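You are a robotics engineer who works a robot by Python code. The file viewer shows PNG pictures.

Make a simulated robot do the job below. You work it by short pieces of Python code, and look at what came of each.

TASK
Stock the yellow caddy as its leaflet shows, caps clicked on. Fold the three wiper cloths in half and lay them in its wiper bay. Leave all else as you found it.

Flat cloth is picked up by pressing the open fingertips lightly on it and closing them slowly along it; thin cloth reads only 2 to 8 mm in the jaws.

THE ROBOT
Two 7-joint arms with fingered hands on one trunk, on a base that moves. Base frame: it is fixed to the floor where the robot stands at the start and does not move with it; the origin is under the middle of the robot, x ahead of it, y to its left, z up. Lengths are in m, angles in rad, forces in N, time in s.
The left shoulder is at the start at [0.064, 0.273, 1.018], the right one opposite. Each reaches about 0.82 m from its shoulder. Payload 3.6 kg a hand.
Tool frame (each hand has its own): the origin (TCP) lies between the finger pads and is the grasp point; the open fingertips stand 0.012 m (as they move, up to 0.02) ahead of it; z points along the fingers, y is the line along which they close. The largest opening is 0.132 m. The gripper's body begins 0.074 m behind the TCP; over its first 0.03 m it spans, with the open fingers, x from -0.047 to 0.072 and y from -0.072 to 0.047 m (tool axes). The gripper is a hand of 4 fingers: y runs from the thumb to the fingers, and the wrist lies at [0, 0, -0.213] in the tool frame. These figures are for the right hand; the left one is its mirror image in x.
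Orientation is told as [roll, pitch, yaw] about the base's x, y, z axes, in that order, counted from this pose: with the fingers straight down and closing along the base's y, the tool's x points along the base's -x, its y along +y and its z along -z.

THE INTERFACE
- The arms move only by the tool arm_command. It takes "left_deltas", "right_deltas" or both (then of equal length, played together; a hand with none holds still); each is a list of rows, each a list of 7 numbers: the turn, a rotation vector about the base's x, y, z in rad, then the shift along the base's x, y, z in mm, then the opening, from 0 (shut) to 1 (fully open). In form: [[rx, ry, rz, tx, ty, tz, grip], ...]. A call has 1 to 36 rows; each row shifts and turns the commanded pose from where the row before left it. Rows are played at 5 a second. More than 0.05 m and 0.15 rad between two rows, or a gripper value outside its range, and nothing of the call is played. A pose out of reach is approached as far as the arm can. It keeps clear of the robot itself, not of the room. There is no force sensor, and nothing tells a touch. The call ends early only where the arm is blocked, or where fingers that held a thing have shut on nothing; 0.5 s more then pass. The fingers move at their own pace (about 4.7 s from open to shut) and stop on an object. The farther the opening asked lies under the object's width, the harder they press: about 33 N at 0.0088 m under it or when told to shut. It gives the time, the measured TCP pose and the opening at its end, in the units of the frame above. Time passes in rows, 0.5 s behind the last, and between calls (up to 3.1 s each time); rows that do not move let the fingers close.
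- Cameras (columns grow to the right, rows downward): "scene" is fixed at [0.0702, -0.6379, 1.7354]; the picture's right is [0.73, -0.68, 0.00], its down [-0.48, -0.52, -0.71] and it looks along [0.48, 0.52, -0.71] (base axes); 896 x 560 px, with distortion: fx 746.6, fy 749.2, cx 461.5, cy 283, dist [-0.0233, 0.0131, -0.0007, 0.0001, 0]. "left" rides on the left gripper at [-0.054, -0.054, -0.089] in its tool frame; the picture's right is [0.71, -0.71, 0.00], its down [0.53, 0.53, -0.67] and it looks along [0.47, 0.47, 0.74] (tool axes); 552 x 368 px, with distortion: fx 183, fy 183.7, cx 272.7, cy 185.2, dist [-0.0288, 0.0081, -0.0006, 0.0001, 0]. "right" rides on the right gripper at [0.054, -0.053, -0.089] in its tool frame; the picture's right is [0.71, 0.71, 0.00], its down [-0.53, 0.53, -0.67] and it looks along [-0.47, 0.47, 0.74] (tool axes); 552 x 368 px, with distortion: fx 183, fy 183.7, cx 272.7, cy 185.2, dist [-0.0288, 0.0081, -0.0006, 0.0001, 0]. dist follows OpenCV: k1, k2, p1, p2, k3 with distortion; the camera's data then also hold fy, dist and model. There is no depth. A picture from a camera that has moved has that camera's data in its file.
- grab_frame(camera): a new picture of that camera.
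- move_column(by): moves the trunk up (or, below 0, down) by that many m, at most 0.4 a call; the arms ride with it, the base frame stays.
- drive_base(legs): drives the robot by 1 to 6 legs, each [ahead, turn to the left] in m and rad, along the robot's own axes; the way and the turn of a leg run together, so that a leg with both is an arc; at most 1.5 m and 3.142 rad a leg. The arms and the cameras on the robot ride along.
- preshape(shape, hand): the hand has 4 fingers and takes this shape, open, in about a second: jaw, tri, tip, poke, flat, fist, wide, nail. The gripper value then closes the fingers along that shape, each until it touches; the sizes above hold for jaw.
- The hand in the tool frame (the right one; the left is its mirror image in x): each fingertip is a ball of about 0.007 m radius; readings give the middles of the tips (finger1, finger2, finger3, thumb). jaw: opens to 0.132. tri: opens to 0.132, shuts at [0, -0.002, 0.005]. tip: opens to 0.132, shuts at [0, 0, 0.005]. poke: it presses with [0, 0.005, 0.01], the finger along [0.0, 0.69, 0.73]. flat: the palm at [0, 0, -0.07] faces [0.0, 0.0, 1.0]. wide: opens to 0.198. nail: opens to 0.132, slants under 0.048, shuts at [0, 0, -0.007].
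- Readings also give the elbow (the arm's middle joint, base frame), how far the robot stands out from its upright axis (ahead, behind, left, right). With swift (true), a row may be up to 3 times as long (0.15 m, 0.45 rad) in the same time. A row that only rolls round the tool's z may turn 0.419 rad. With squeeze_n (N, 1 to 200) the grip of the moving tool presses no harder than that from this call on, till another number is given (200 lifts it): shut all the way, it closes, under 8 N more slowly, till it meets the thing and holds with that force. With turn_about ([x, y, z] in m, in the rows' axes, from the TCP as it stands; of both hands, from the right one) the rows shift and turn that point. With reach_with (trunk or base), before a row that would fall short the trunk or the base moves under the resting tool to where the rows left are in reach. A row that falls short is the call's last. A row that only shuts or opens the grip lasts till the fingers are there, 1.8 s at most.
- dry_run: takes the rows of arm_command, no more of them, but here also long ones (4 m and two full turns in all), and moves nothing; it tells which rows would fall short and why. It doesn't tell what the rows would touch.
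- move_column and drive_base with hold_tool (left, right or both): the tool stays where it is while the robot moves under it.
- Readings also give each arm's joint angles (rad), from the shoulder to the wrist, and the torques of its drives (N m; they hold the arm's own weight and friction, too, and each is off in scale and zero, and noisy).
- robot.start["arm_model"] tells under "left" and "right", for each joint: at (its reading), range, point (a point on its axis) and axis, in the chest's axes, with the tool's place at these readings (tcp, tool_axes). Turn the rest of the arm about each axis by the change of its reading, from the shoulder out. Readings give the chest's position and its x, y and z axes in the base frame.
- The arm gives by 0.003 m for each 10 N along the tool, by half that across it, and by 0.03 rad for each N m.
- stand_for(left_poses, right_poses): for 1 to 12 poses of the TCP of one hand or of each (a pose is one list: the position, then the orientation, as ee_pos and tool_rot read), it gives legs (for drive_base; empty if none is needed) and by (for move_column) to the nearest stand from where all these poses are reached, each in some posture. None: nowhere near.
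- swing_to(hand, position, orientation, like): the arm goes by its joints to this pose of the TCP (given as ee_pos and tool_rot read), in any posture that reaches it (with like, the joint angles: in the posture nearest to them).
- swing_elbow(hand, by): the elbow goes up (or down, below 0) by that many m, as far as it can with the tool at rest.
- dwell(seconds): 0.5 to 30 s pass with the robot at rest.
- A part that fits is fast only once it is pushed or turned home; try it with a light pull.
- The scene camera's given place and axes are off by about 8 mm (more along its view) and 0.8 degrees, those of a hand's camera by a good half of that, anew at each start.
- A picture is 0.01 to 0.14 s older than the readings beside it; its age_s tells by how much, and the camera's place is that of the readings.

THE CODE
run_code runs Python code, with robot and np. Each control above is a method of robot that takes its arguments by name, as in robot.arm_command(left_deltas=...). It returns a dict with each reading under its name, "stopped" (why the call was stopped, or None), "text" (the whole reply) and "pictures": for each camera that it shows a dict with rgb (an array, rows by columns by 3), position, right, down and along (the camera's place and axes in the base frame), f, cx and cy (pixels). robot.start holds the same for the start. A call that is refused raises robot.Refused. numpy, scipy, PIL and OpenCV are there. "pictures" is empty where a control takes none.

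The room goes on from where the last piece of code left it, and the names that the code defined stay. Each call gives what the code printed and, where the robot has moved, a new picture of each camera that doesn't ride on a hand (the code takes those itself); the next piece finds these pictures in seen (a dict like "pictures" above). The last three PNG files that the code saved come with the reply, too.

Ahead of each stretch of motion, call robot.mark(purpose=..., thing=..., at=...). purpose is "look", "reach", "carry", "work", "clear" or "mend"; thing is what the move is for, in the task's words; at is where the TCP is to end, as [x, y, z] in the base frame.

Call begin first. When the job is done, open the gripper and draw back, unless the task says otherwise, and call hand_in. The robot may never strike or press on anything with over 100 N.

Request:
begin()

```text
The code runs in /workdir/runs/start0.
t: 0.0
left_ee_pos: [0.4915, 0.1772, 1.0526]
left_tool_rot: [0.0, -0.003, -0.002]
left_gripper_width: 0.1318
left_shape: jaw
left_fingertips: [[-0.0729, 0.0002, 0.0056], [-0.0001, 0.0728, 0.0048], [0.0728, 0.0005, 0.0046], [0.0, -0.0727, 0.0047]]
left_joint angles: [2.327, 0.944, -1.702, 1.368, -0.909, 1.695, -0.717]
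left_joint torques: [11.75, 1.35, 4.09, -3.47, 0.11, -0.01, -0.05]
left_elbow: [0.2861, 0.3761, 1.2131]
right_ee_pos: [0.4878, -0.3183, 0.9845]
right_tool_rot: [0.004, -0.005, -0.005]
right_gripper_width: 0.1318
right_shape: jaw
right_fingertips: [[0.0718, 0.0, 0.0043], [0.0004, 0.0728, 0.0047], [-0.0716, 0.0004, 0.0041], [0.0, -0.0727, 0.0049]]
right_joint angles: [2.025, 1.309, -1.513, 1.6, 2.002, -1.707, -0.845]
right_joint torques: [11.63, 1.18, 5.64, -1.95, 0.1, -0.03, 0.01]
right_elbow: [0.255, -0.4862, 1.1461]
trunk travel left (down, up): [-0.266, 0.409]
robot x, y, heading: [-0.0007, -0.0004, 0.0]
stands out: [0.57, 0.25, 0.45, 0.56]
chest position: [0.0266, -0.0, 0.989]
chest axes: [[0.9923, 0.0, -0.1235], [0.0, 1.0, 0.0], [0.1235, 0.0, 0.9923]]
at 0 s; pictures: scene
```

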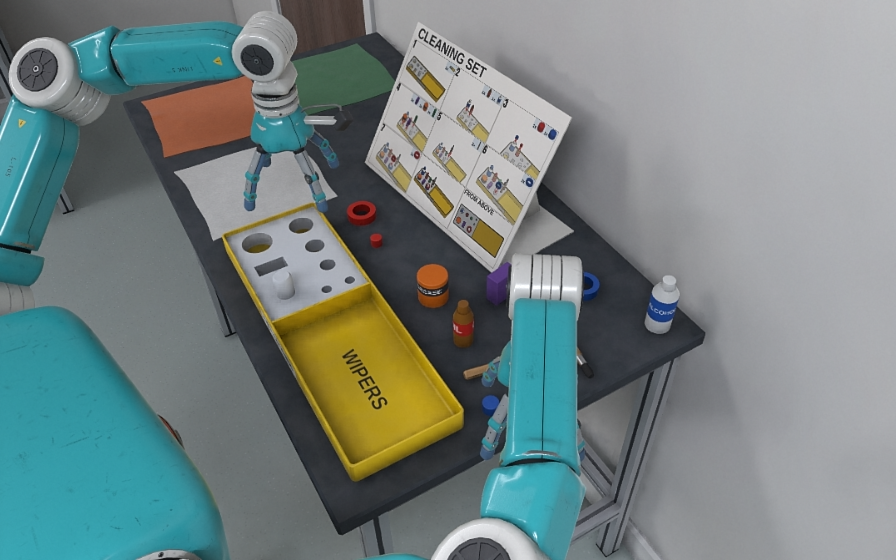

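```python
from PIL import Image
import cv2, json
print(robot.start.keys())
print(robot.start['arm_model'])
def save(p,name,s=1,box=None):
    im=Image.fromarray(p['rgb'])
    if box: im=im.crop(box)
    if s!=1: im=im.resize((int(im.width*s),int(im.height*s)),Image.LANCZOS)
    im.save(name)
S=robot.grab_frame(camera='scene'); print(S.keys()); print(S['text'])
L=robot.grab_frame(camera='left');R=robot.grab_frame(camera='right')
print({k:v for k,v in L['pictures']['left'].items() if k!='rgb'})
print({k:v for k,v in S['pictures']['scene'].items() if k!='rgb'})
save(S['pictures']['scene'],'s.png',4,(350,10,600,280))
save(L['pictures']['left'],'l.png',2);save(R['pictures']['right'],'r.png',2)
```

```text
dict_keys(['stopped', 'text', 't', 'left_ee_pos', 'left_tool_rot', 'left_gripper_width', 'left_shape', 'left_fingertips', 'left_joint angles', 'left_joint torques', 'left_elbow', 'right_ee_pos', 'right_tool_rot', 'right_gripper_width', 'right_shape', 'right_fingertips', 'right_joint angles', 'right_joint torques', 'right_elbow', 'trunk travel left (down, up)', 'robot x, y, heading', 'stands out', 'chest position', 'chest axes', 'pictures', 'arm_model'])
{'left': {'at': [2.326, 0.94457, -1.70187, 1.36834, -0.90914, 1.69384, -0.71716], 'range': [[-1.15192, 2.96706], [-0.40143, 2.56563], [-2.56563, 2.56563], [0.03491, 2.51327], [-2.86234, 2.86234], [-2.00713, 2.00713], [-3.00197, 3.00197]], 'point': [[0.0188, 0.2146, 0.0014], [0.0334, 0.2726, 0.0338], [0.0878, 0.3112, 0.0995], [0.23, 0.3764, 0.2546], [0.3016, 0.3241, 0.2932], [0.4249, 0.1773, 0.3334], [0.4319, 0.1773, 0.2788]], 'axis': [[0.0003, -0.9553, -0.2955], [-0.6862, -0.2152, 0.6949], [-0.5813, -0.4121, -0.7016], [0.6231, 0.3291, -0.7096], [-0.6295, 0.7494, -0.2053], [0.7491, 0.6555, 0.0958], [-0.1275, 0.0007, 0.9918]],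 'slides': [False, False, False, False, False, False, False], 'tcp': [0.452, 0.1772, 0.1222], 'tool_axes': [[-0.9918, 0.0023, -0.1275], [0.0023, 1.0, -0.0004], [0.1275, -0.0007, -0.9918]]}, 'right': {'at': [2.02545, 1.30917, -1.5139, 1.59959, 2.00207, -1.70623, -0.84404], 'range': [[-1.15192, 2.96706], [-0.40143, 2.56563], [-2.56563, 2.56563], [0.03491, 2.51327], [-2.86234, 2.86234], [-2.00713, 2.00713], [-3.00197, 3.00197]], 'point': [[0.0188, -0.2146, 0.0014], [0.0368, -0.274, 0.0291], [0.0816, -0.3433, 0.0734], [0.2074, -0.4863, 0.1842], [0.2883, -0.4471, 0.2197], [0.4293, -0.3191, 0.2653], [0.4364, -0.3189, 0.2108]], 'axis': [[-0.0003, -0.9553, 0.2955], [0.44, -0.2655, -0.8579], [0.478, -0.7395, 0.474], [-0.4824, 0.2299, 0.8452], [0.7199, 0.6538, 0.2331], [0.655, -0.751, 0.0836], [0.1303, 0.0033, -0.9915]], 'slides': [False, False, False, False, False, False, False], 'tcp': [0.457, -0.3183, 0.0542], 'tool_axes': [[-0.9915, 0.0056, -0.1303], [0.0052, 1.0, 0.004], [0.1303, 0.0033, -0.9915]]}}
dict_keys(['stopped', 'text', 'taken', 'pictures'])
taken
{'position': array([0.5443, 0.1235, 1.1413]), 'right': array([-0.7088, -0.7054, -0.0027]), 'down': array([-0.5272,  0.5272,  0.6664]), 'along': array([-0.4687,  0.4738, -0.7456]), 'f': 183.0, 'cx': 272.7, 'cy': 185.2, 'fy': 183.7, 'dist': array([-0.0288,  0.0081, -0.0006,  0.0001,  0.    ]), 'model': 'radial', 'age_s': 0.094}
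{'position': array([ 0.0702, -0.6379,  1.7354]), 'right': array([ 0.7312, -0.6822,  0.    ]), 'down': array([-0.4827, -0.5173, -0.7067]), 'along': array([ 0.4821,  0.5167, -0.7075]), 'f': 746.6, 'cx': 461.5, 'cy': 283.0, 'fy': 749.2, 'dist': array([-0.0233,  0.0131, -0.0007,  0.0001,  0.    ]), 'model': 'radial', 'age_s': 0.099}
at 0 s; pictures: s.png, l.png, r.png
```

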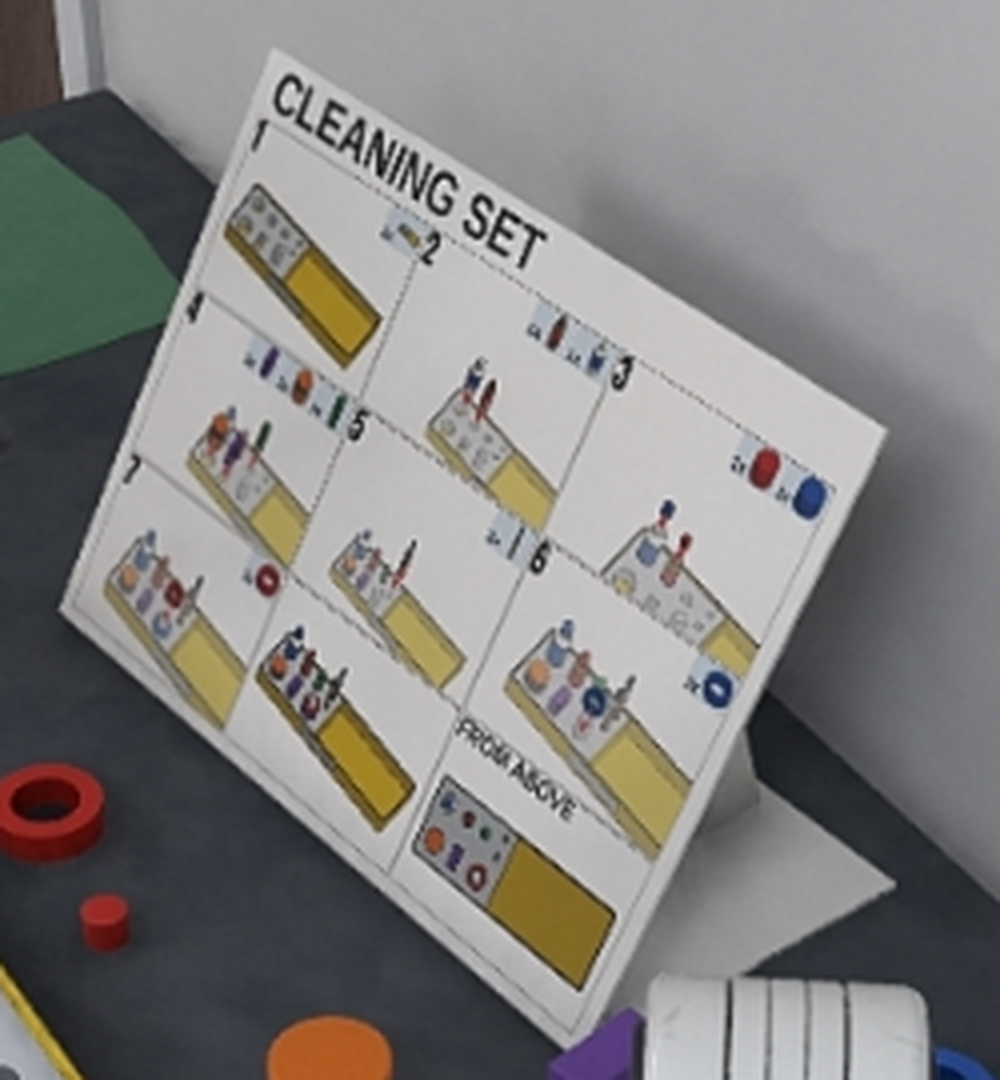

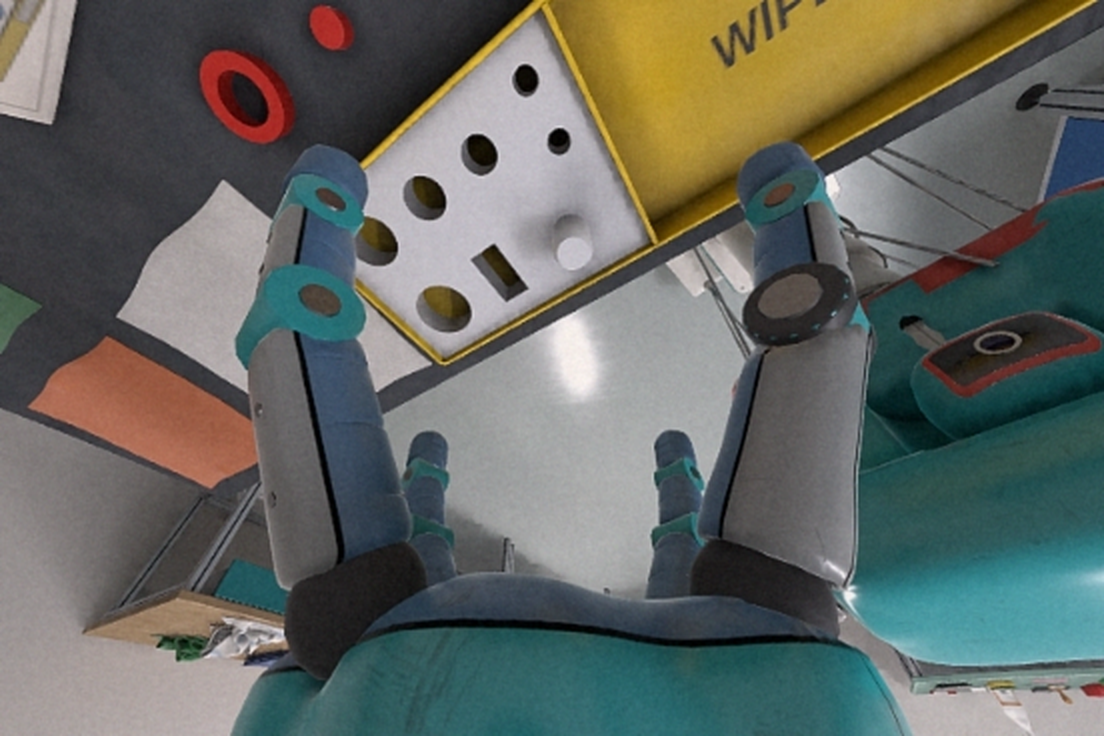

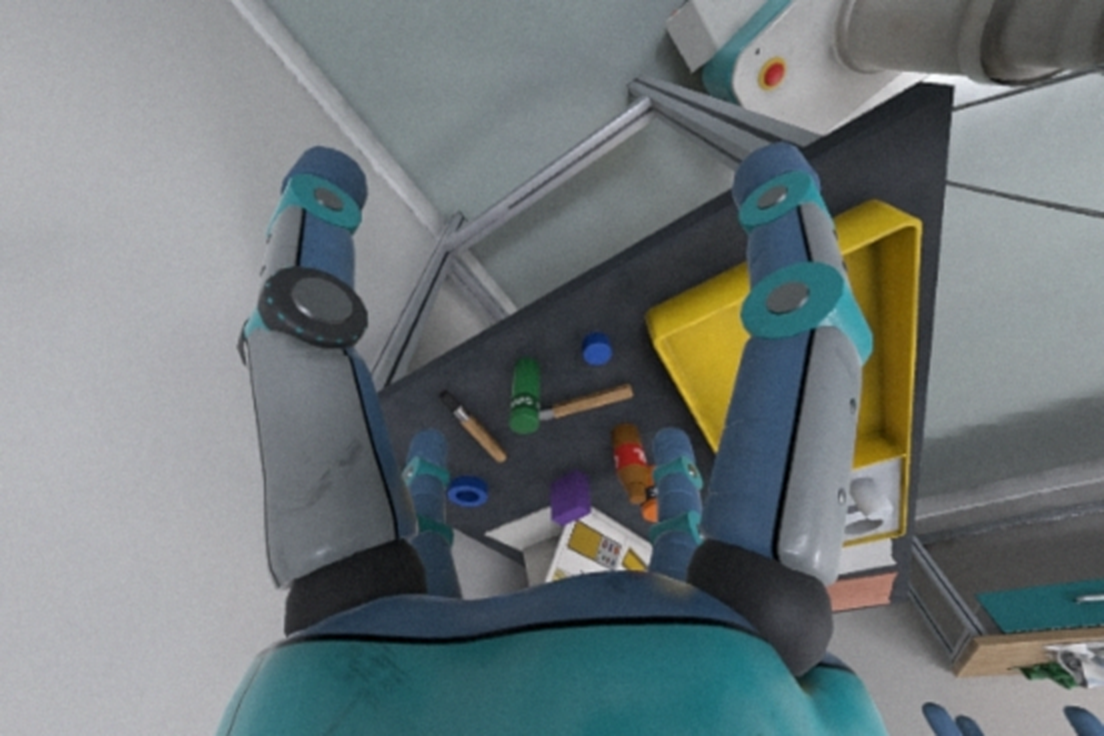

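```python
def grab(cam,n=1):
    ps=[robot.grab_frame(camera=cam)['pictures'][cam] for i in range(n)]
    p=dict(ps[-1]); p['rgb']=np.mean([q['rgb'].astype(float) for q in ps],0).round().astype(np.uint8)
    return p
S0=grab('scene',8);L0=grab('left',6);R0=grab('right',6)
src=np.float32([[418.3,21.7],[571.8,117.3],[493.5,272.5],[364.8,162]])
H=cv2.getPerspectiveTransform(src,np.float32([[0,0],[1400,0],[1400,1100],[0,1100]]))
Image.fromarray(cv2.warpPerspective(S0['rgb'],H,(1400,1100),flags=cv2.INTER_CUBIC)).save('s.png')
save(S0,'s2.png',3,(200,170,720,500))
save(R0,'r.png',6,(190,150,370,300))
```

```text
at 0 s; pictures: s.png, s2.png, r.png
```

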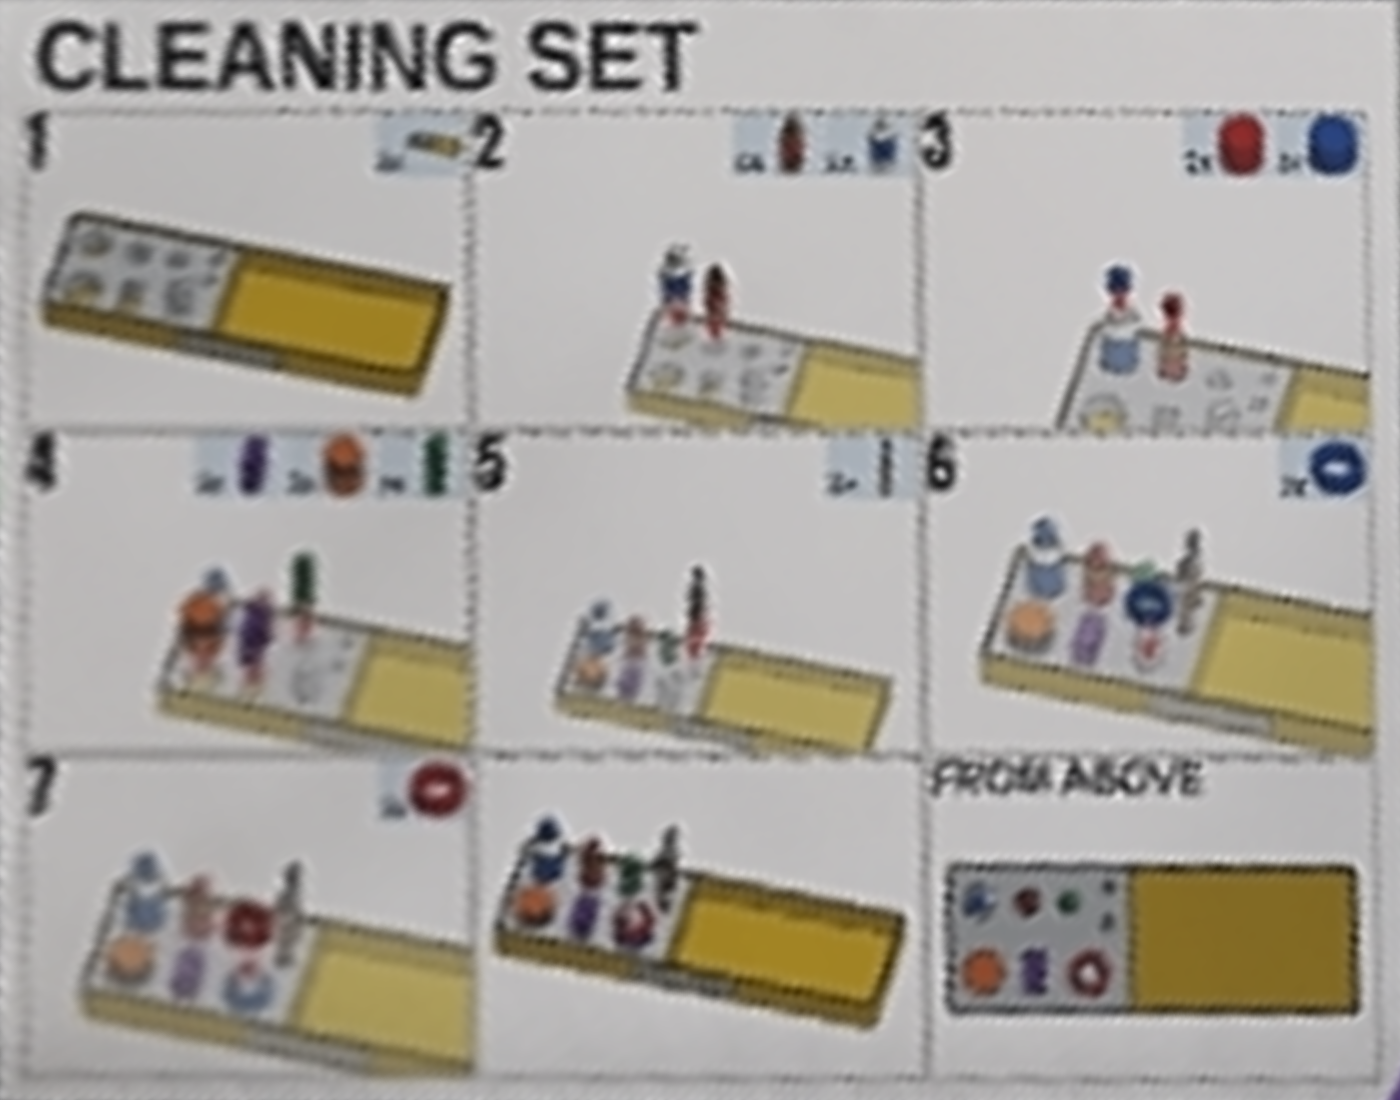

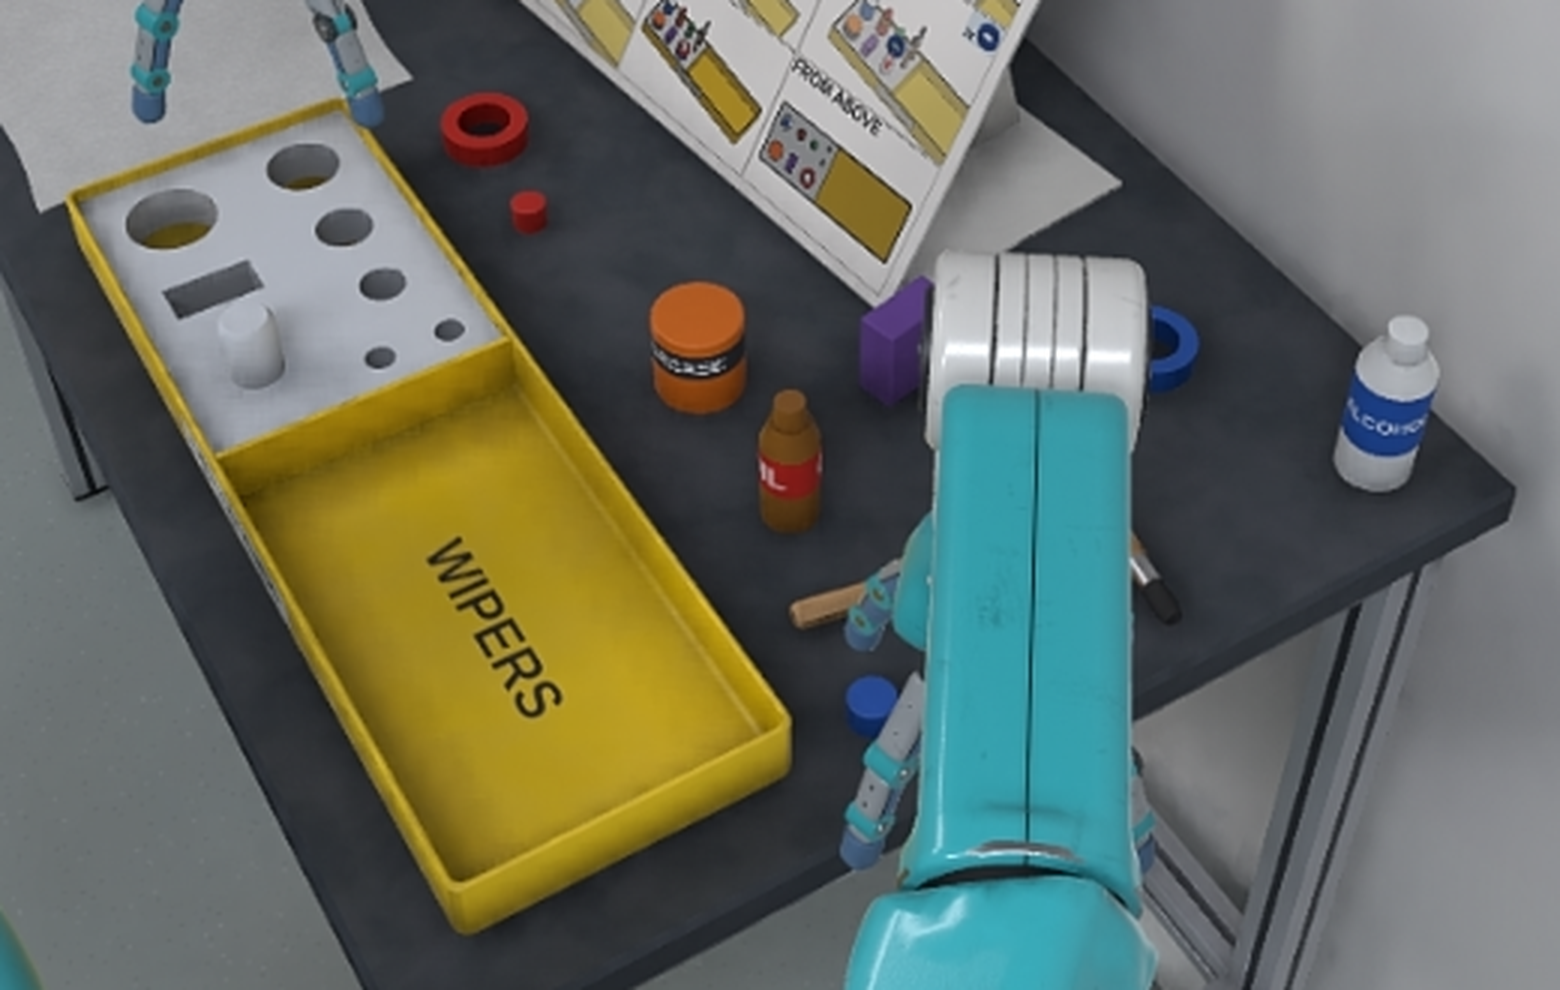

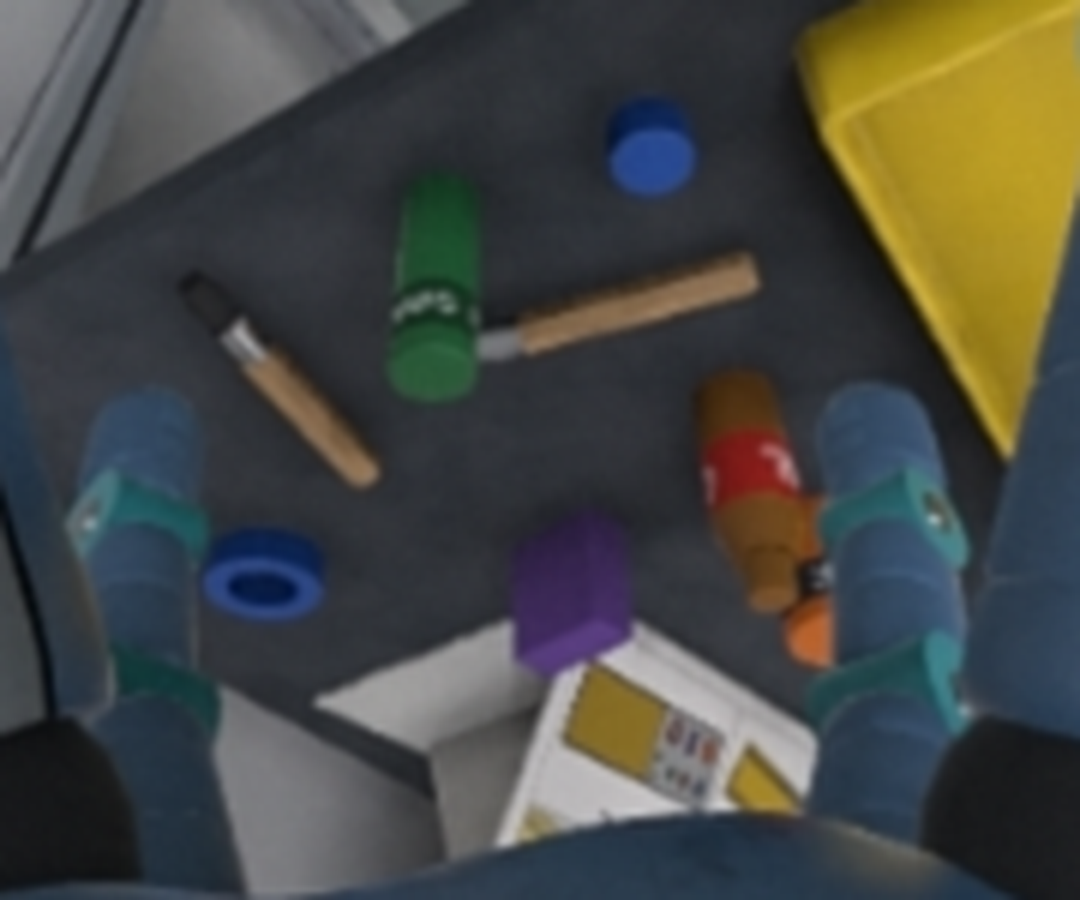

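```python
from scipy.spatial.transform import Rotation as Rot
from scipy.optimize import least_squares
np.set_printoptions(precision=4,suppress=True,linewidth=150)
def K(p): return np.array([[p['f'],0,p['cx']],[0,p['fy'],p['cy']],[0,0,1.]])
def RC(p): return np.array([p['right'],p['down'],p['along']]).T
def ray(p,uv):
    n=cv2.undistortPointsIter(np.array([[uv]],float),K(p),np.array(p['dist'],float),None,None,(3,50,1e-9))[0,0]
    d=RC(p)@np.array([n[0],n[1],1]); return np.array(p['position']),d/np.linalg.norm(d)
def onz(p,uv,z):
    o,d=ray(p,uv); return o+d*(z-o[2])/d[2]
def proj(p,X):
    X=np.atleast_2d(X); c=(X-p['position'])@RC(p)
    return cv2.projectPoints(c.astype(float),np.zeros(3),np.zeros(3),K(p),np.array(p['dist'],float))[0][:,0].squeeze()
def tri(*obs):
    A=np.zeros((3,3));b=np.zeros(3);rs=[]
    for p,uv in obs:
        o,d=ray(p,uv);M=np.eye(3)-np.outer(d,d);A+=M;b+=M@o;rs.append((o,M))
    X=np.linalg.solve(A,b); return X,[round(float(np.linalg.norm(M@(X-o))),4) for o,M in rs]
def grid(p,name,box,s,step=10,pts=None):
    from PIL import ImageDraw
    im=Image.fromarray(p['rgb']).crop(box); im=im.resize((int(im.width*s),int(im.height*s)),Image.BICUBIC)
    d=ImageDraw.Draw(im)
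    for x in range((box[0]//step+1)*step,box[2],step):
        X=(x-box[0]+.5)*s; d.line([(X,0),(X,8)],fill=(255,255,0)); d.text((X+2,8),str(x),fill=(255,0,255))
    for y in range((box[1]//step+1)*step,box[3],step):
        Y=(y-box[1]+.5)*s; d.line([(0,Y),(8,Y)],fill=(255,255,0)); d.text((10,Y-5),str(y),fill=(255,0,255))
    if pts is not None:
        for u,v in np.atleast_2d(pts):
            X=(u-box[0]+.5)*s;Y=(v-box[1]+.5)*s; d.ellipse([X-1.5,Y-1.5,X+1.5,Y+1.5],fill=(0,255,0))
    im.save(name)
def px(box,s,x,y): return (box[0]+x/s-.5,box[1]+y/s-.5)
s2=lambda x,y:px((200,170),3,x,y)
l2=lambda x,y:px((0,0),2,x,y)
r6=lambda x,y:px((190,150),6,x,y)
for n,a,b in [('h_grease',(171,218),(444,308)),('h_oil',(344,227),(425,198)),('h_green',(382,284),(479,154)),('h_b1',(450,330),(525,80)),('h_b2',(380,358),(558,141)),('peg',(246,320),(574,252)),('redring',(485,120),(241,96)),('redcap',(528,201),(327,28)),('corner',(70,195),(443,363)),('div',(217,458),(657,243)),('div2',(507,340),(545,3)),('leaf',(px((0,0),1,365.3,162.5)[0]*3-600,162*3-510),(52,124))]:
    print(n,*tri((S0,s2(*a)),(L0,l2(*b))))
for n,a,b in [('bluecap',(872,697),(652,160)),('oil',(790,401),(772,597)),('brushend',(795,612),(755,275)),('corner',(790,720),(822,125)),('bristle',(1172,616),(190,280))]:
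    print(n,*tri((S0,s2(*a)),(R0,r6(*b))))
grid(S0,'s.png',(110,20,420,260),4,20)
save(L0,'l.png',5,(80,0,350,200))
```

```text
h_grease [0.4798 0.3289 0.8458] [0.0056, 0.0056]
h_oil [0.5477 0.2505 0.8522] [0.0026, 0.0026]
h_green [0.537  0.199  0.8495] [0.0022, 0.0022]
h_b1 [0.543  0.145  0.8478] [0.0008, 0.0008]
h_b2 [0.5028 0.1545 0.8459] [0.002, 0.002]
peg [0.4482 0.1925 0.8835] [0.0031, 0.0031]
redring [0.6725 0.2829 0.844 ] [0.0, 0.0]
redcap [0.6488 0.2121 0.8366] [0.0008, 0.0008]
corner [0.4436 0.3837 0.8497] [0.0051, 0.0051]
div [0.3936 0.1477 0.85  ] [0.003, 0.003]
div2 [0.5582 0.1114 0.8542] [0.0009, 0.0009]
leaf [0.7521 0.3779 0.8611] [0.0033, 0.0033]
bluecap [ 0.5681 -0.1673  0.7873] [0.0033, 0.0033]
oil [ 0.6261 -0.0438  0.8749] [0.0012, 0.0012]
brushend [ 0.5748 -0.1015  0.791 ] [0.0032, 0.0032]
corner [ 0.5064 -0.1722  0.8301] [0.0038, 0.0038]
bristle [ 0.7235 -0.2431  0.7887] [0.0047, 0.0047]
at 0 s; pictures: s.png, l.png
```

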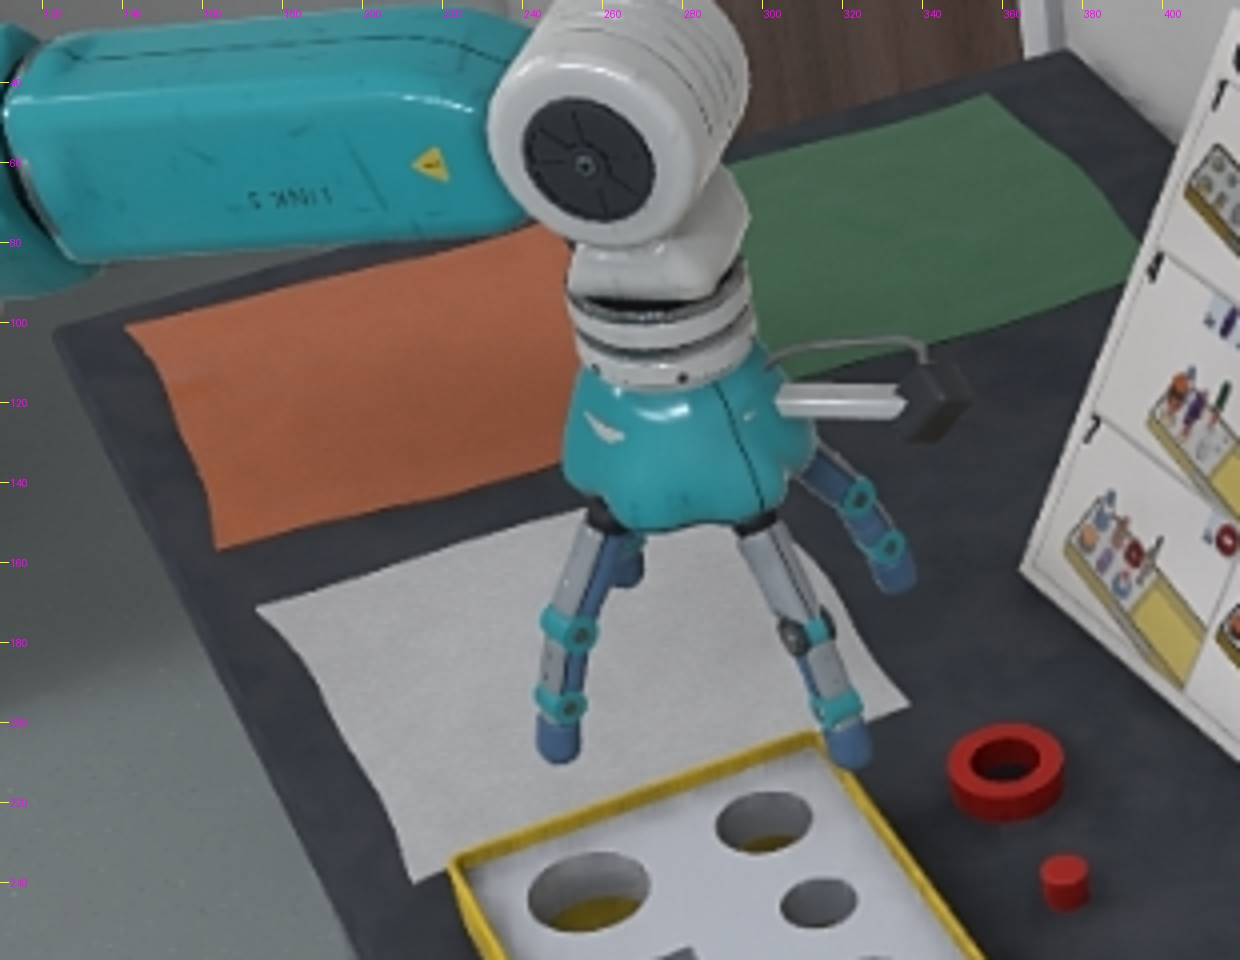

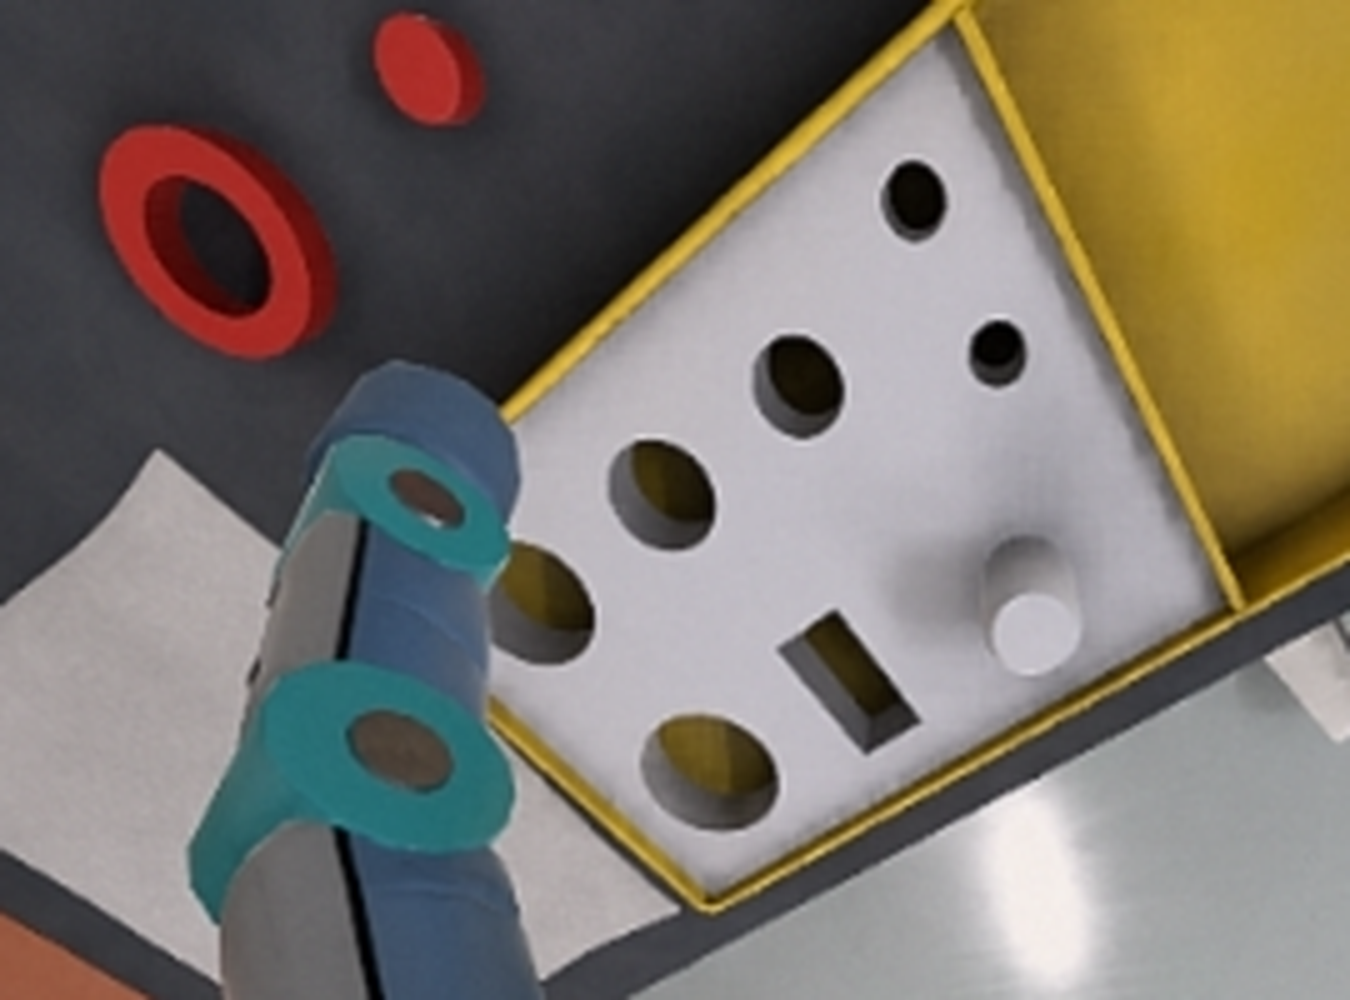

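```python
R_base=np.diag([-1.,1,-1])
def Rtool(rpy): return Rot.from_euler('xyz',rpy).as_matrix()@R_base
def rpy_of(R): return Rot.from_matrix(R@R_base.T).as_euler('xyz')
ST=robot.start
def pose(h,st=None):
    st=st or ST
    return np.array(st[h+'_ee_pos']),Rtool(st[h+'_tool_rot'])
def tips(h,st=None):
    st=st or ST
    p,R=pose(h,st); return p+np.array(st[h+'_fingertips'])@R.T
print(ST['left_ee_pos'],ST['left_tool_rot'])
for h,P in(('left',L0),('right',R0)):
    p,R=pose(h); print(R.T@(P['position']-p)); print(R.T@RC(P))
    print(proj(P,tips(h))); print(proj(S0,tips(h)))
grid(L0,'l.png',(120,50,440,280),4,20,proj(L0,tips('left')))
grid(R0,'r.png',(120,50,440,280),4,20,proj(R0,tips('right')))
grid(S0,'a.png',(230,130,360,230),7,10,proj(S0,tips('left')))
grid(S0,'b.png',(470,370,600,470),7,10,proj(S0,tips('right')))
def cat(names,out,vert=False):
    ims=[Image.open(n) for n in names]
    W=max(i.width for i in ims) if vert else sum(i.width for i in ims); Hh=sum(i.height for i in ims) if vert else max(i.height for i in ims)
    o=Image.new('RGB',(W,Hh));k=0
    for i in ims:
        o.paste(i,(0,k) if vert else (k,0)); k+=i.height if vert else i.width
    o.save(out)
cat(['a.png','b.png'],'s.png',True)
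Image.open('l.png').save('l2.png');Image.open('r.png').save('r2.png')
```

```text
[0.4915, 0.1772, 1.0526] [0.0, -0.003, -0.002]
[-0.0532 -0.0536 -0.0885]
[[ 0.7074  0.5263  0.4719]
 [-0.7068  0.5261  0.4729]
 [ 0.0006 -0.668   0.7442]]
[[164.0648  90.6886]
 [211.6115 223.2075]
 [332.8264 223.7411]
 [380.757   91.1254]]
[[334.8064 169.4321]
 [268.4797 167.786 ]
 [252.5821 210.486 ]
 [323.5097 212.1833]]
[ 0.0544 -0.0534 -0.0892]
[[ 0.7066 -0.5255 -0.4739]
 [ 0.7076  0.5254  0.4725]
 [ 0.0007 -0.6692  0.7432]]
[[377.4548  93.6626]
 [332.9167 222.7716]
 [212.6926 223.1278]
 [164.3665  92.0473]]
[[491.2471 456.8976]
 [491.4191 386.0737]
 [572.8947 388.4746]
 [579.3848 460.5686]]
at 0 s; pictures: s.png, l2.png, r2.png
```

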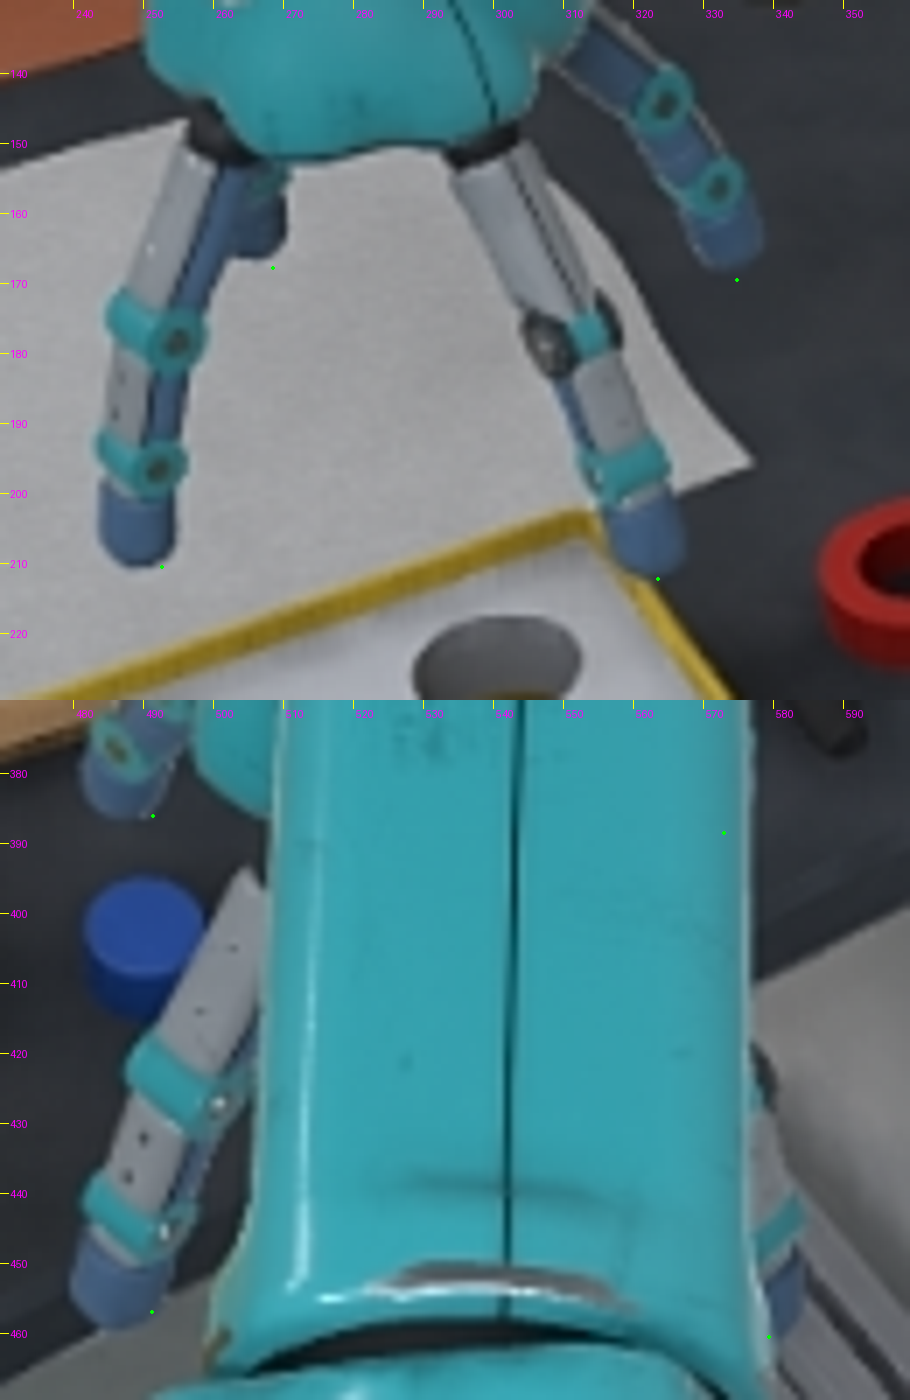

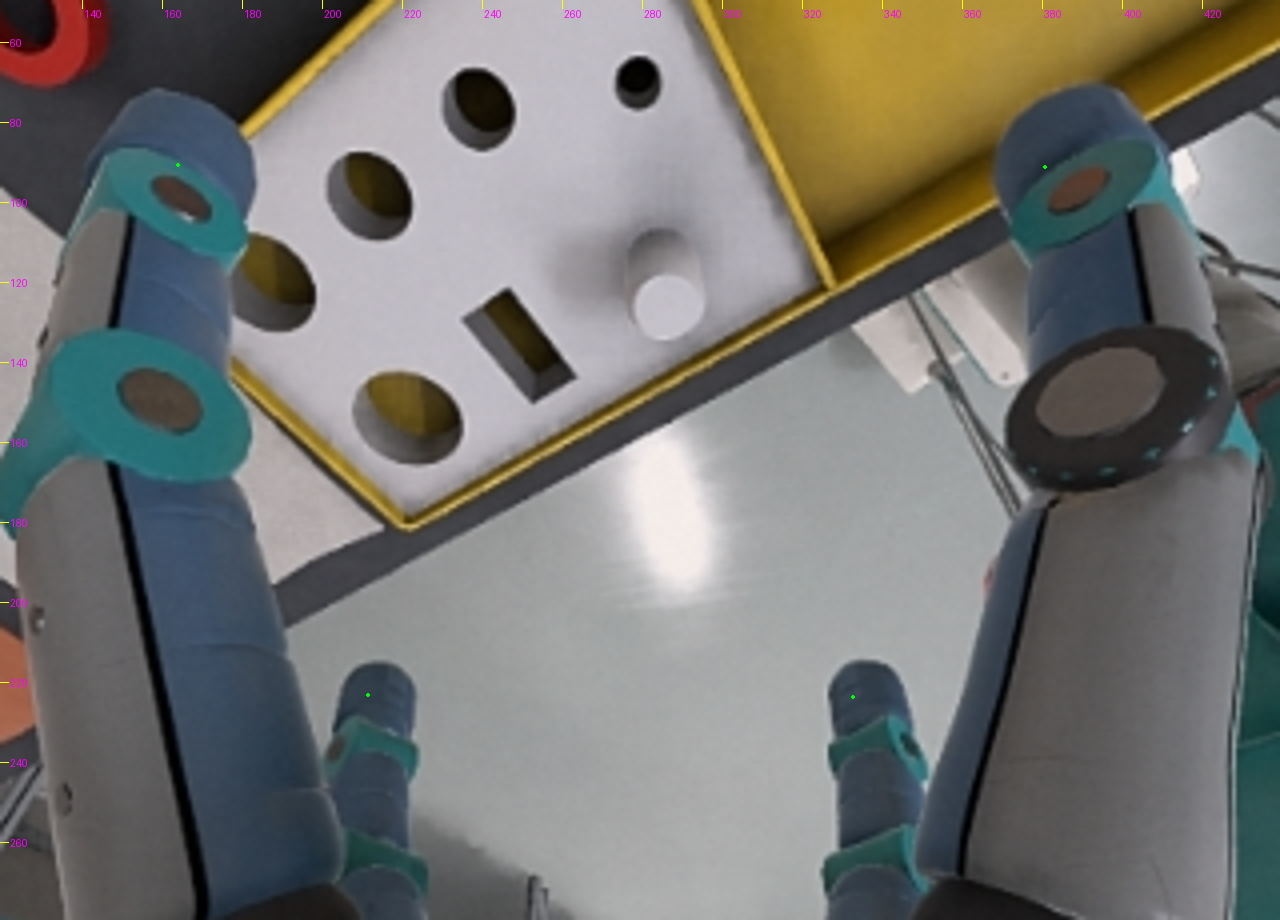

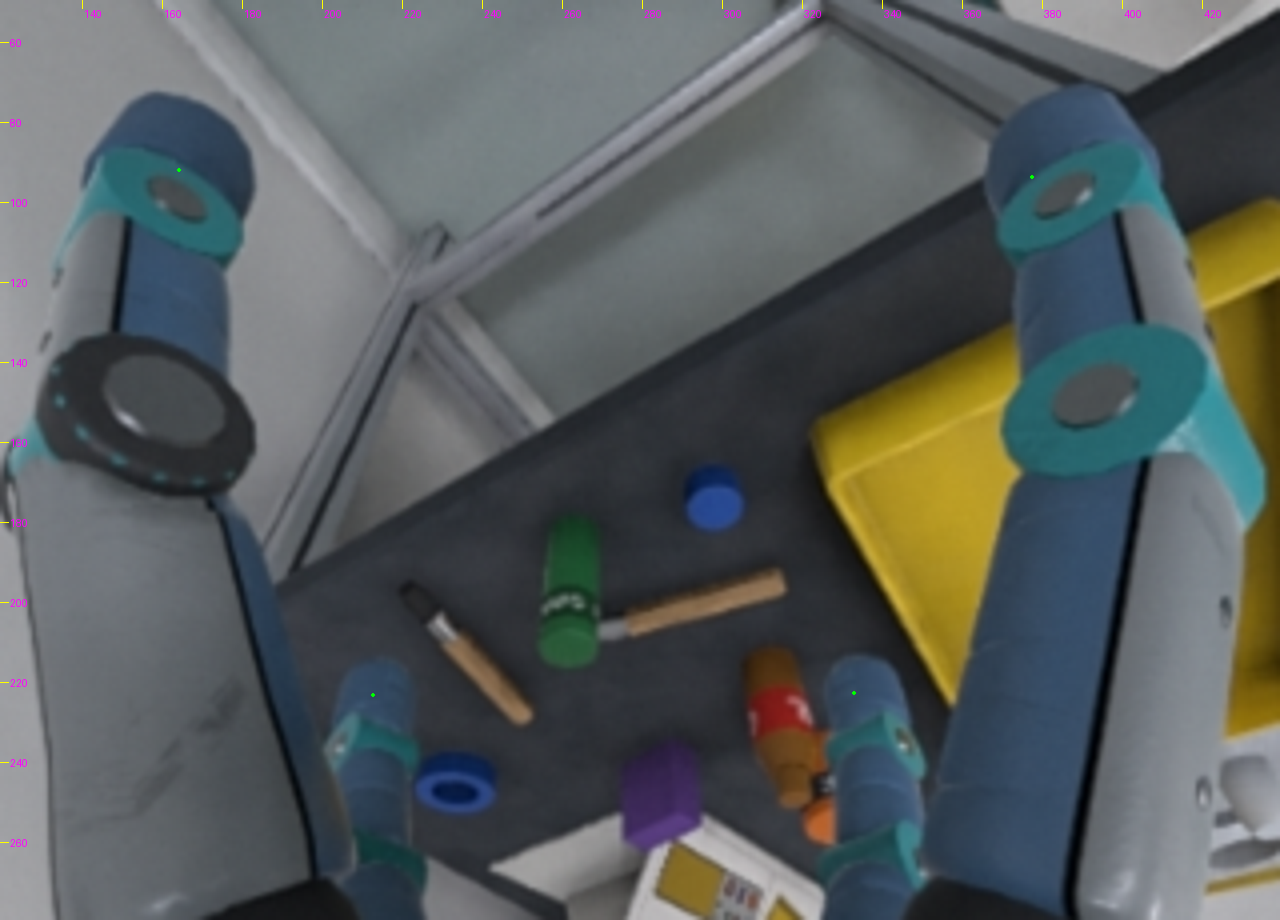

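```python
PICS={}  # name -> dict(cam, raw picture, tool pose)
def addpic(name,cam,p,st=None):
    d=dict(cam=cam,p=p)
    if cam!='scene': d['pose']=pose(cam,st)
    PICS[name]=d
addpic('S0','scene',S0);addpic('L0','left',L0);addpic('R0','right',R0)
CAL={'scene':np.zeros(6),'left':np.zeros(6),'right':np.zeros(6)}
ERR={}
def corr(p,cam,cal=None,err=None):
    c=CAL[cam] if cal is None else cal
    q=dict(p);R=RC(p)
    R2=R@Rot.from_rotvec(c[3:]).as_matrix(); o=p['position']+R@c[:3]
    if err is not None:
        o=o+err[:3]; R2=Rot.from_rotvec(err[3:]).as_matrix()@R2
    q['position']=o;q['right'],q['down'],q['along']=R2.T
    return q
def C(n,e=True): return corr(PICS[n]['p'],PICS[n]['cam'],None,ERR.get(n) if e else None)
def fproj(p,X):
    c=(np.atleast_2d(X)-p['position'])@RC(p); x=c[:,0]/c[:,2];y=c[:,1]/c[:,2];k1,k2,p1,p2,k3=p['dist'];r=x*x+y*y
    g=1+k1*r+k2*r*r
    return np.stack([p['f']*(x*g+2*p1*x*y+p2*(r+2*x*x))+p['cx'],p['fy']*(y*g+p1*(r+2*y*y)+2*p2*x*y)+p['cy']],1)
OBS=[] # (pic, landmark, uv, sigma)
FIX=[] # (pic, X, uv, sigma, own)
ZG={}
LM={};ZV={}
def ba(verbose=True):
    global LM
    names=sorted({o[1] for o in OBS}); zs=sorted({ZG[n] for n in names if n in ZG})
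    hp=[n for n in PICS if PICS[n]['cam']!='scene' and any(o[0]==n for o in OBS)]
    for n in names:
        if n not in LM:
            ob=[(C(o[0]),o[2]) for o in OBS if o[1]==n]
            LM[n]=tri(*ob)[0] if len(ob)>1 else onz(*ob[0],ZV.get(ZG[n],.82))
    x0=np.concatenate([CAL['scene'],CAL['left'],CAL['right']]+[ERR.get(n,np.zeros(6)) for n in hp]+[LM[n] for n in names]+[[ZV.get(z,.82) for z in zs]])
    def un(x):
        cal=dict(zip(['scene','left','right'],x[:18].reshape(3,6)));k=18
        err=dict(zip(hp,x[k:k+6*len(hp)].reshape(-1,6)));k+=6*len(hp)
        lm=dict(zip(names,x[k:k+3*len(names)].reshape(-1,3)));k+=3*len(names)
        return cal,err,lm,dict(zip(zs,x[k:]))
    def res(x,det=False):
        cal,err,lm,zv=un(x);r=[]
        cs={n:corr(d['p'],d['cam'],cal[d['cam']],err.get(n)) for n,d in PICS.items() if n in hp or d['cam']=='scene' or any(f[0]==n for f in FIX)}
        for n,l,uv,s in OBS:
            e=fproj(cs[n],lm[l])[0]-uv; r.append(e/s)
            if det and np.abs(e).max()>1.5*s: print(n,l,e)
        for n,X,uv,s,own in FIX:
            if own is True: c=corr(PICS[n]['p'],PICS[n]['cam'],cal[PICS[n]['cam']]);Xe=X
            else: c=cs[n];Xe=X+(err[own][:3] if own in err else 0)
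            e=fproj(c,Xe)[0]-uv;r.append(e/s)
            if det and np.abs(e).max()>1.5*s: print('fix',n,e)
        r.append(cal['scene']/np.array([.005,.005,.008,.009,.009,.009]))
        for h in('left','right'): r.append(cal[h]/np.array([.003,.003,.004,.006,.006,.006]))
        for n in hp: r.append(err[n]/np.array([.002,.002,.002,.004,.004,.004]))
        r.append([(lm[n][2]-zv[ZG[n]])/.0003 for n in names if n in ZG])
        return np.concatenate(r)
    s=least_squares(res,x0,loss='soft_l1',f_scale=2,x_scale=0.01)
    cal,err,lm,zv=un(s.x);CAL.update(cal);ERR.update(err);LM.update(lm);ZV.update(zv)
    if verbose:
        res(s.x,True);print('cost',s.cost,CAL,zv)
        for n in hp: print(n,ERR[n])
for X,uv in zip(tips('left'),[(333,163),(265.5,161.5),(249,205),(321.5,206.5)]): FIX.append(('S0',X,np.array(uv),1.,'L0'))
for X,uv in zip(tips('right')[[0,1,3]],[(486.5,453),(487,380.5),(578,454)]): FIX.append(('S0',X,np.array(uv),1.,'R0'))
for X,uv in zip(tips('left'),[(164,90),(213.5,223.5),(335.5,223),(385,89)]): FIX.append(('L0',X,np.array(uv),2.,True))
for X,uv in zip(tips('right'),[(383,90),(335,222.5),(213,223.5),(164,91)]): FIX.append(('R0',X,np.array(uv),2.,True))
l5=lambda x,y:px((80,0),5,x,y); s4=lambda x,y:px((110,20),4,x,y); r2=l2
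def ob(l,z=None,s=.6,**k):
    if z: ZG[l]=z
    for n,uv in k.items(): OBS.append((n,l,np.array(uv,float),s))
ob('h_grease','ins',S0=s2(171,218),L0=l5(710,771))
ob('h_oil','ins',S0=s2(344,227),L0=l5(662,494))
ob('h_green','ins',S0=s2(382,284),L0=l5(799,386))
ob('h_b1','ins',S0=s2(450,330),L0=l5(914,200))
ob('h_b2','ins',S0=s2(380,358),L0=l5(998,353))
ob('h_alc','ins',S0=s2(303,166))
ob('slot1','ins',S0=s2(163,294),L0=l5(868,755))
ob('slot2','ins',S0=s2(250,260),L0=l5(778,648))
ob('slot3','ins',S0=s2(265,287),L0=l5(836,608))
ob('slot4','ins',S0=s2(178,320),L0=l5(921,720))
ob('peg',S0=s2(244,319),L0=l5(1035,633))
ob('redring',S0=s2(485,119),L0=l5(207,241))
ob('redcap',S0=s2(528,202),L0=l5(418,69))
ob('c_fl','rim',S0=s2(71,196),L0=l5(710,908))
ob('div_f','rim',S0=s2(217,458),L0=l5(1241,606))
ob('div_b','rim',S0=s2(508,340),L0=l5(957,8))
ob('c_bl','rim',S0=s2(341,102))
ob('c_br','rim',S0=s2(789,720),R0=r6(826,125),s=1)
ob('c_fr','rim',S0=s2(456,889),R0=r2(919,223),s=1)
ob('w_br','tab',S0=s4(911,705),L0=l5(158,450))
ob('w_bl','tab',L0=l2(118,317))
ob('w_fl','tab',S0=s4(255,608))
ob('w_fr','tab',S0=s4(413,884),L0=l5(680,910))
ob('o_fr','tab',S0=s4(217,549),L0=l2(210,489),s=1)
ob('o_fl','tab',S0=s4(124,327))
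ob('t_fl','tab',S0=s4(53,328))
ob('t_bl','tab',S0=s4(1068,48))
ob('t_br','tab',S0=s2(1514,487))
ob('t_fr','tab',S0=(338,531),R0=r2(950,88),s=2)
ob('stand','tab',S0=s2(1122,183),R0=r6(315,705))
ob('bluecap',S0=s2(872,697),R0=r6(652,160))
ob('oil',S0=s2(790,401),R0=r6(772,597))
ob('brushend',S0=s2(795,612),R0=r6(755,275),s=1)
ob('bristle',S0=s2(1172,616),R0=r6(190,280),s=1)
ba()
for n in LM: print(n,LM[n])
```

```text
L0 h_grease [-0.1095  0.967 ]
S0 o_fr [ -0.054  -40.6901]
L0 o_fr [  2.9673 -10.0882]
S0 t_fr [ 2.1727 -5.3689]
cost 116.6090052026116 {'scene': array([ 0.0032,  0.0026,  0.0088, -0.0057, -0.0002,  0.004 ]), 'left': array([-0.0018,  0.0008,  0.0009,  0.0028,  0.0022,  0.0067]), 'right': array([-0.0012,  0.0005,  0.0021,  0.0024, -0.0008,  0.001 ])} {'ins': np.float64(0.8351675059465455), 'rim': np.float64(0.8419220734030716), 'tab': np.float64(0.7989045528048488)}
L0 [ 0.001  -0.001   0.0003 -0.0017  0.0012 -0.001 ]
R0 [-0.0015  0.0013  0.0003 -0.0013  0.0004  0.0001]
bluecap [ 0.555  -0.1843  0.8082]
bristle [ 0.7071 -0.2525  0.8022]
brushend [ 0.5644 -0.1181  0.8061]
c_bl [0.6127 0.3441 0.8419]
c_br [ 0.4993 -0.1837  0.8419]
c_fl [0.4445 0.3821 0.8419]
c_fr [ 0.3277 -0.1463  0.842 ]
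div_b [0.5606 0.1098 0.8419]
div_f [0.393  0.1457 0.8419]
h_alc [0.5645 0.3172 0.8352]
h_b1 [0.544  0.1437 0.8352]
h_b2 [0.5027 0.1526 0.8352]
h_grease [0.4809 0.3306 0.8352]
h_green [0.5386 0.1998 0.8352]
h_oil [0.5509 0.2543 0.8352]
o_fl [0.5631 0.9743 0.7989]
o_fr [0.5728 0.8797 0.7989]
oil [ 0.6154 -0.0605  0.8833]
peg [0.4474 0.1923 0.8747]
redcap [0.6556 0.2159 0.8157]
redring [0.6825 0.2923 0.8195]
slot1 [0.4424 0.2801 0.8352]
slot2 [0.494  0.2694 0.8352]
slot3 [0.4881 0.2442 0.8352]
slot4 [0.4375 0.2555 0.8351]
stand [ 0.9485 -0.0096  0.7989]
t_bl [1.171  0.861  0.7989]
t_br [ 0.9139 -0.3221  0.7989]
t_fl [0.5326 1.0021 0.7989]
t_fr [ 0.2748 -0.1849  0.7989]
w_bl [0.7319 0.6186 0.7989]
w_br [0.686  0.3784 0.7989]
w_fl [0.4888 0.676  0.7989]
w_fr [0.4399 0.4308 0.7989]
at 0 s; pictures: none, as the robot has not moved
```

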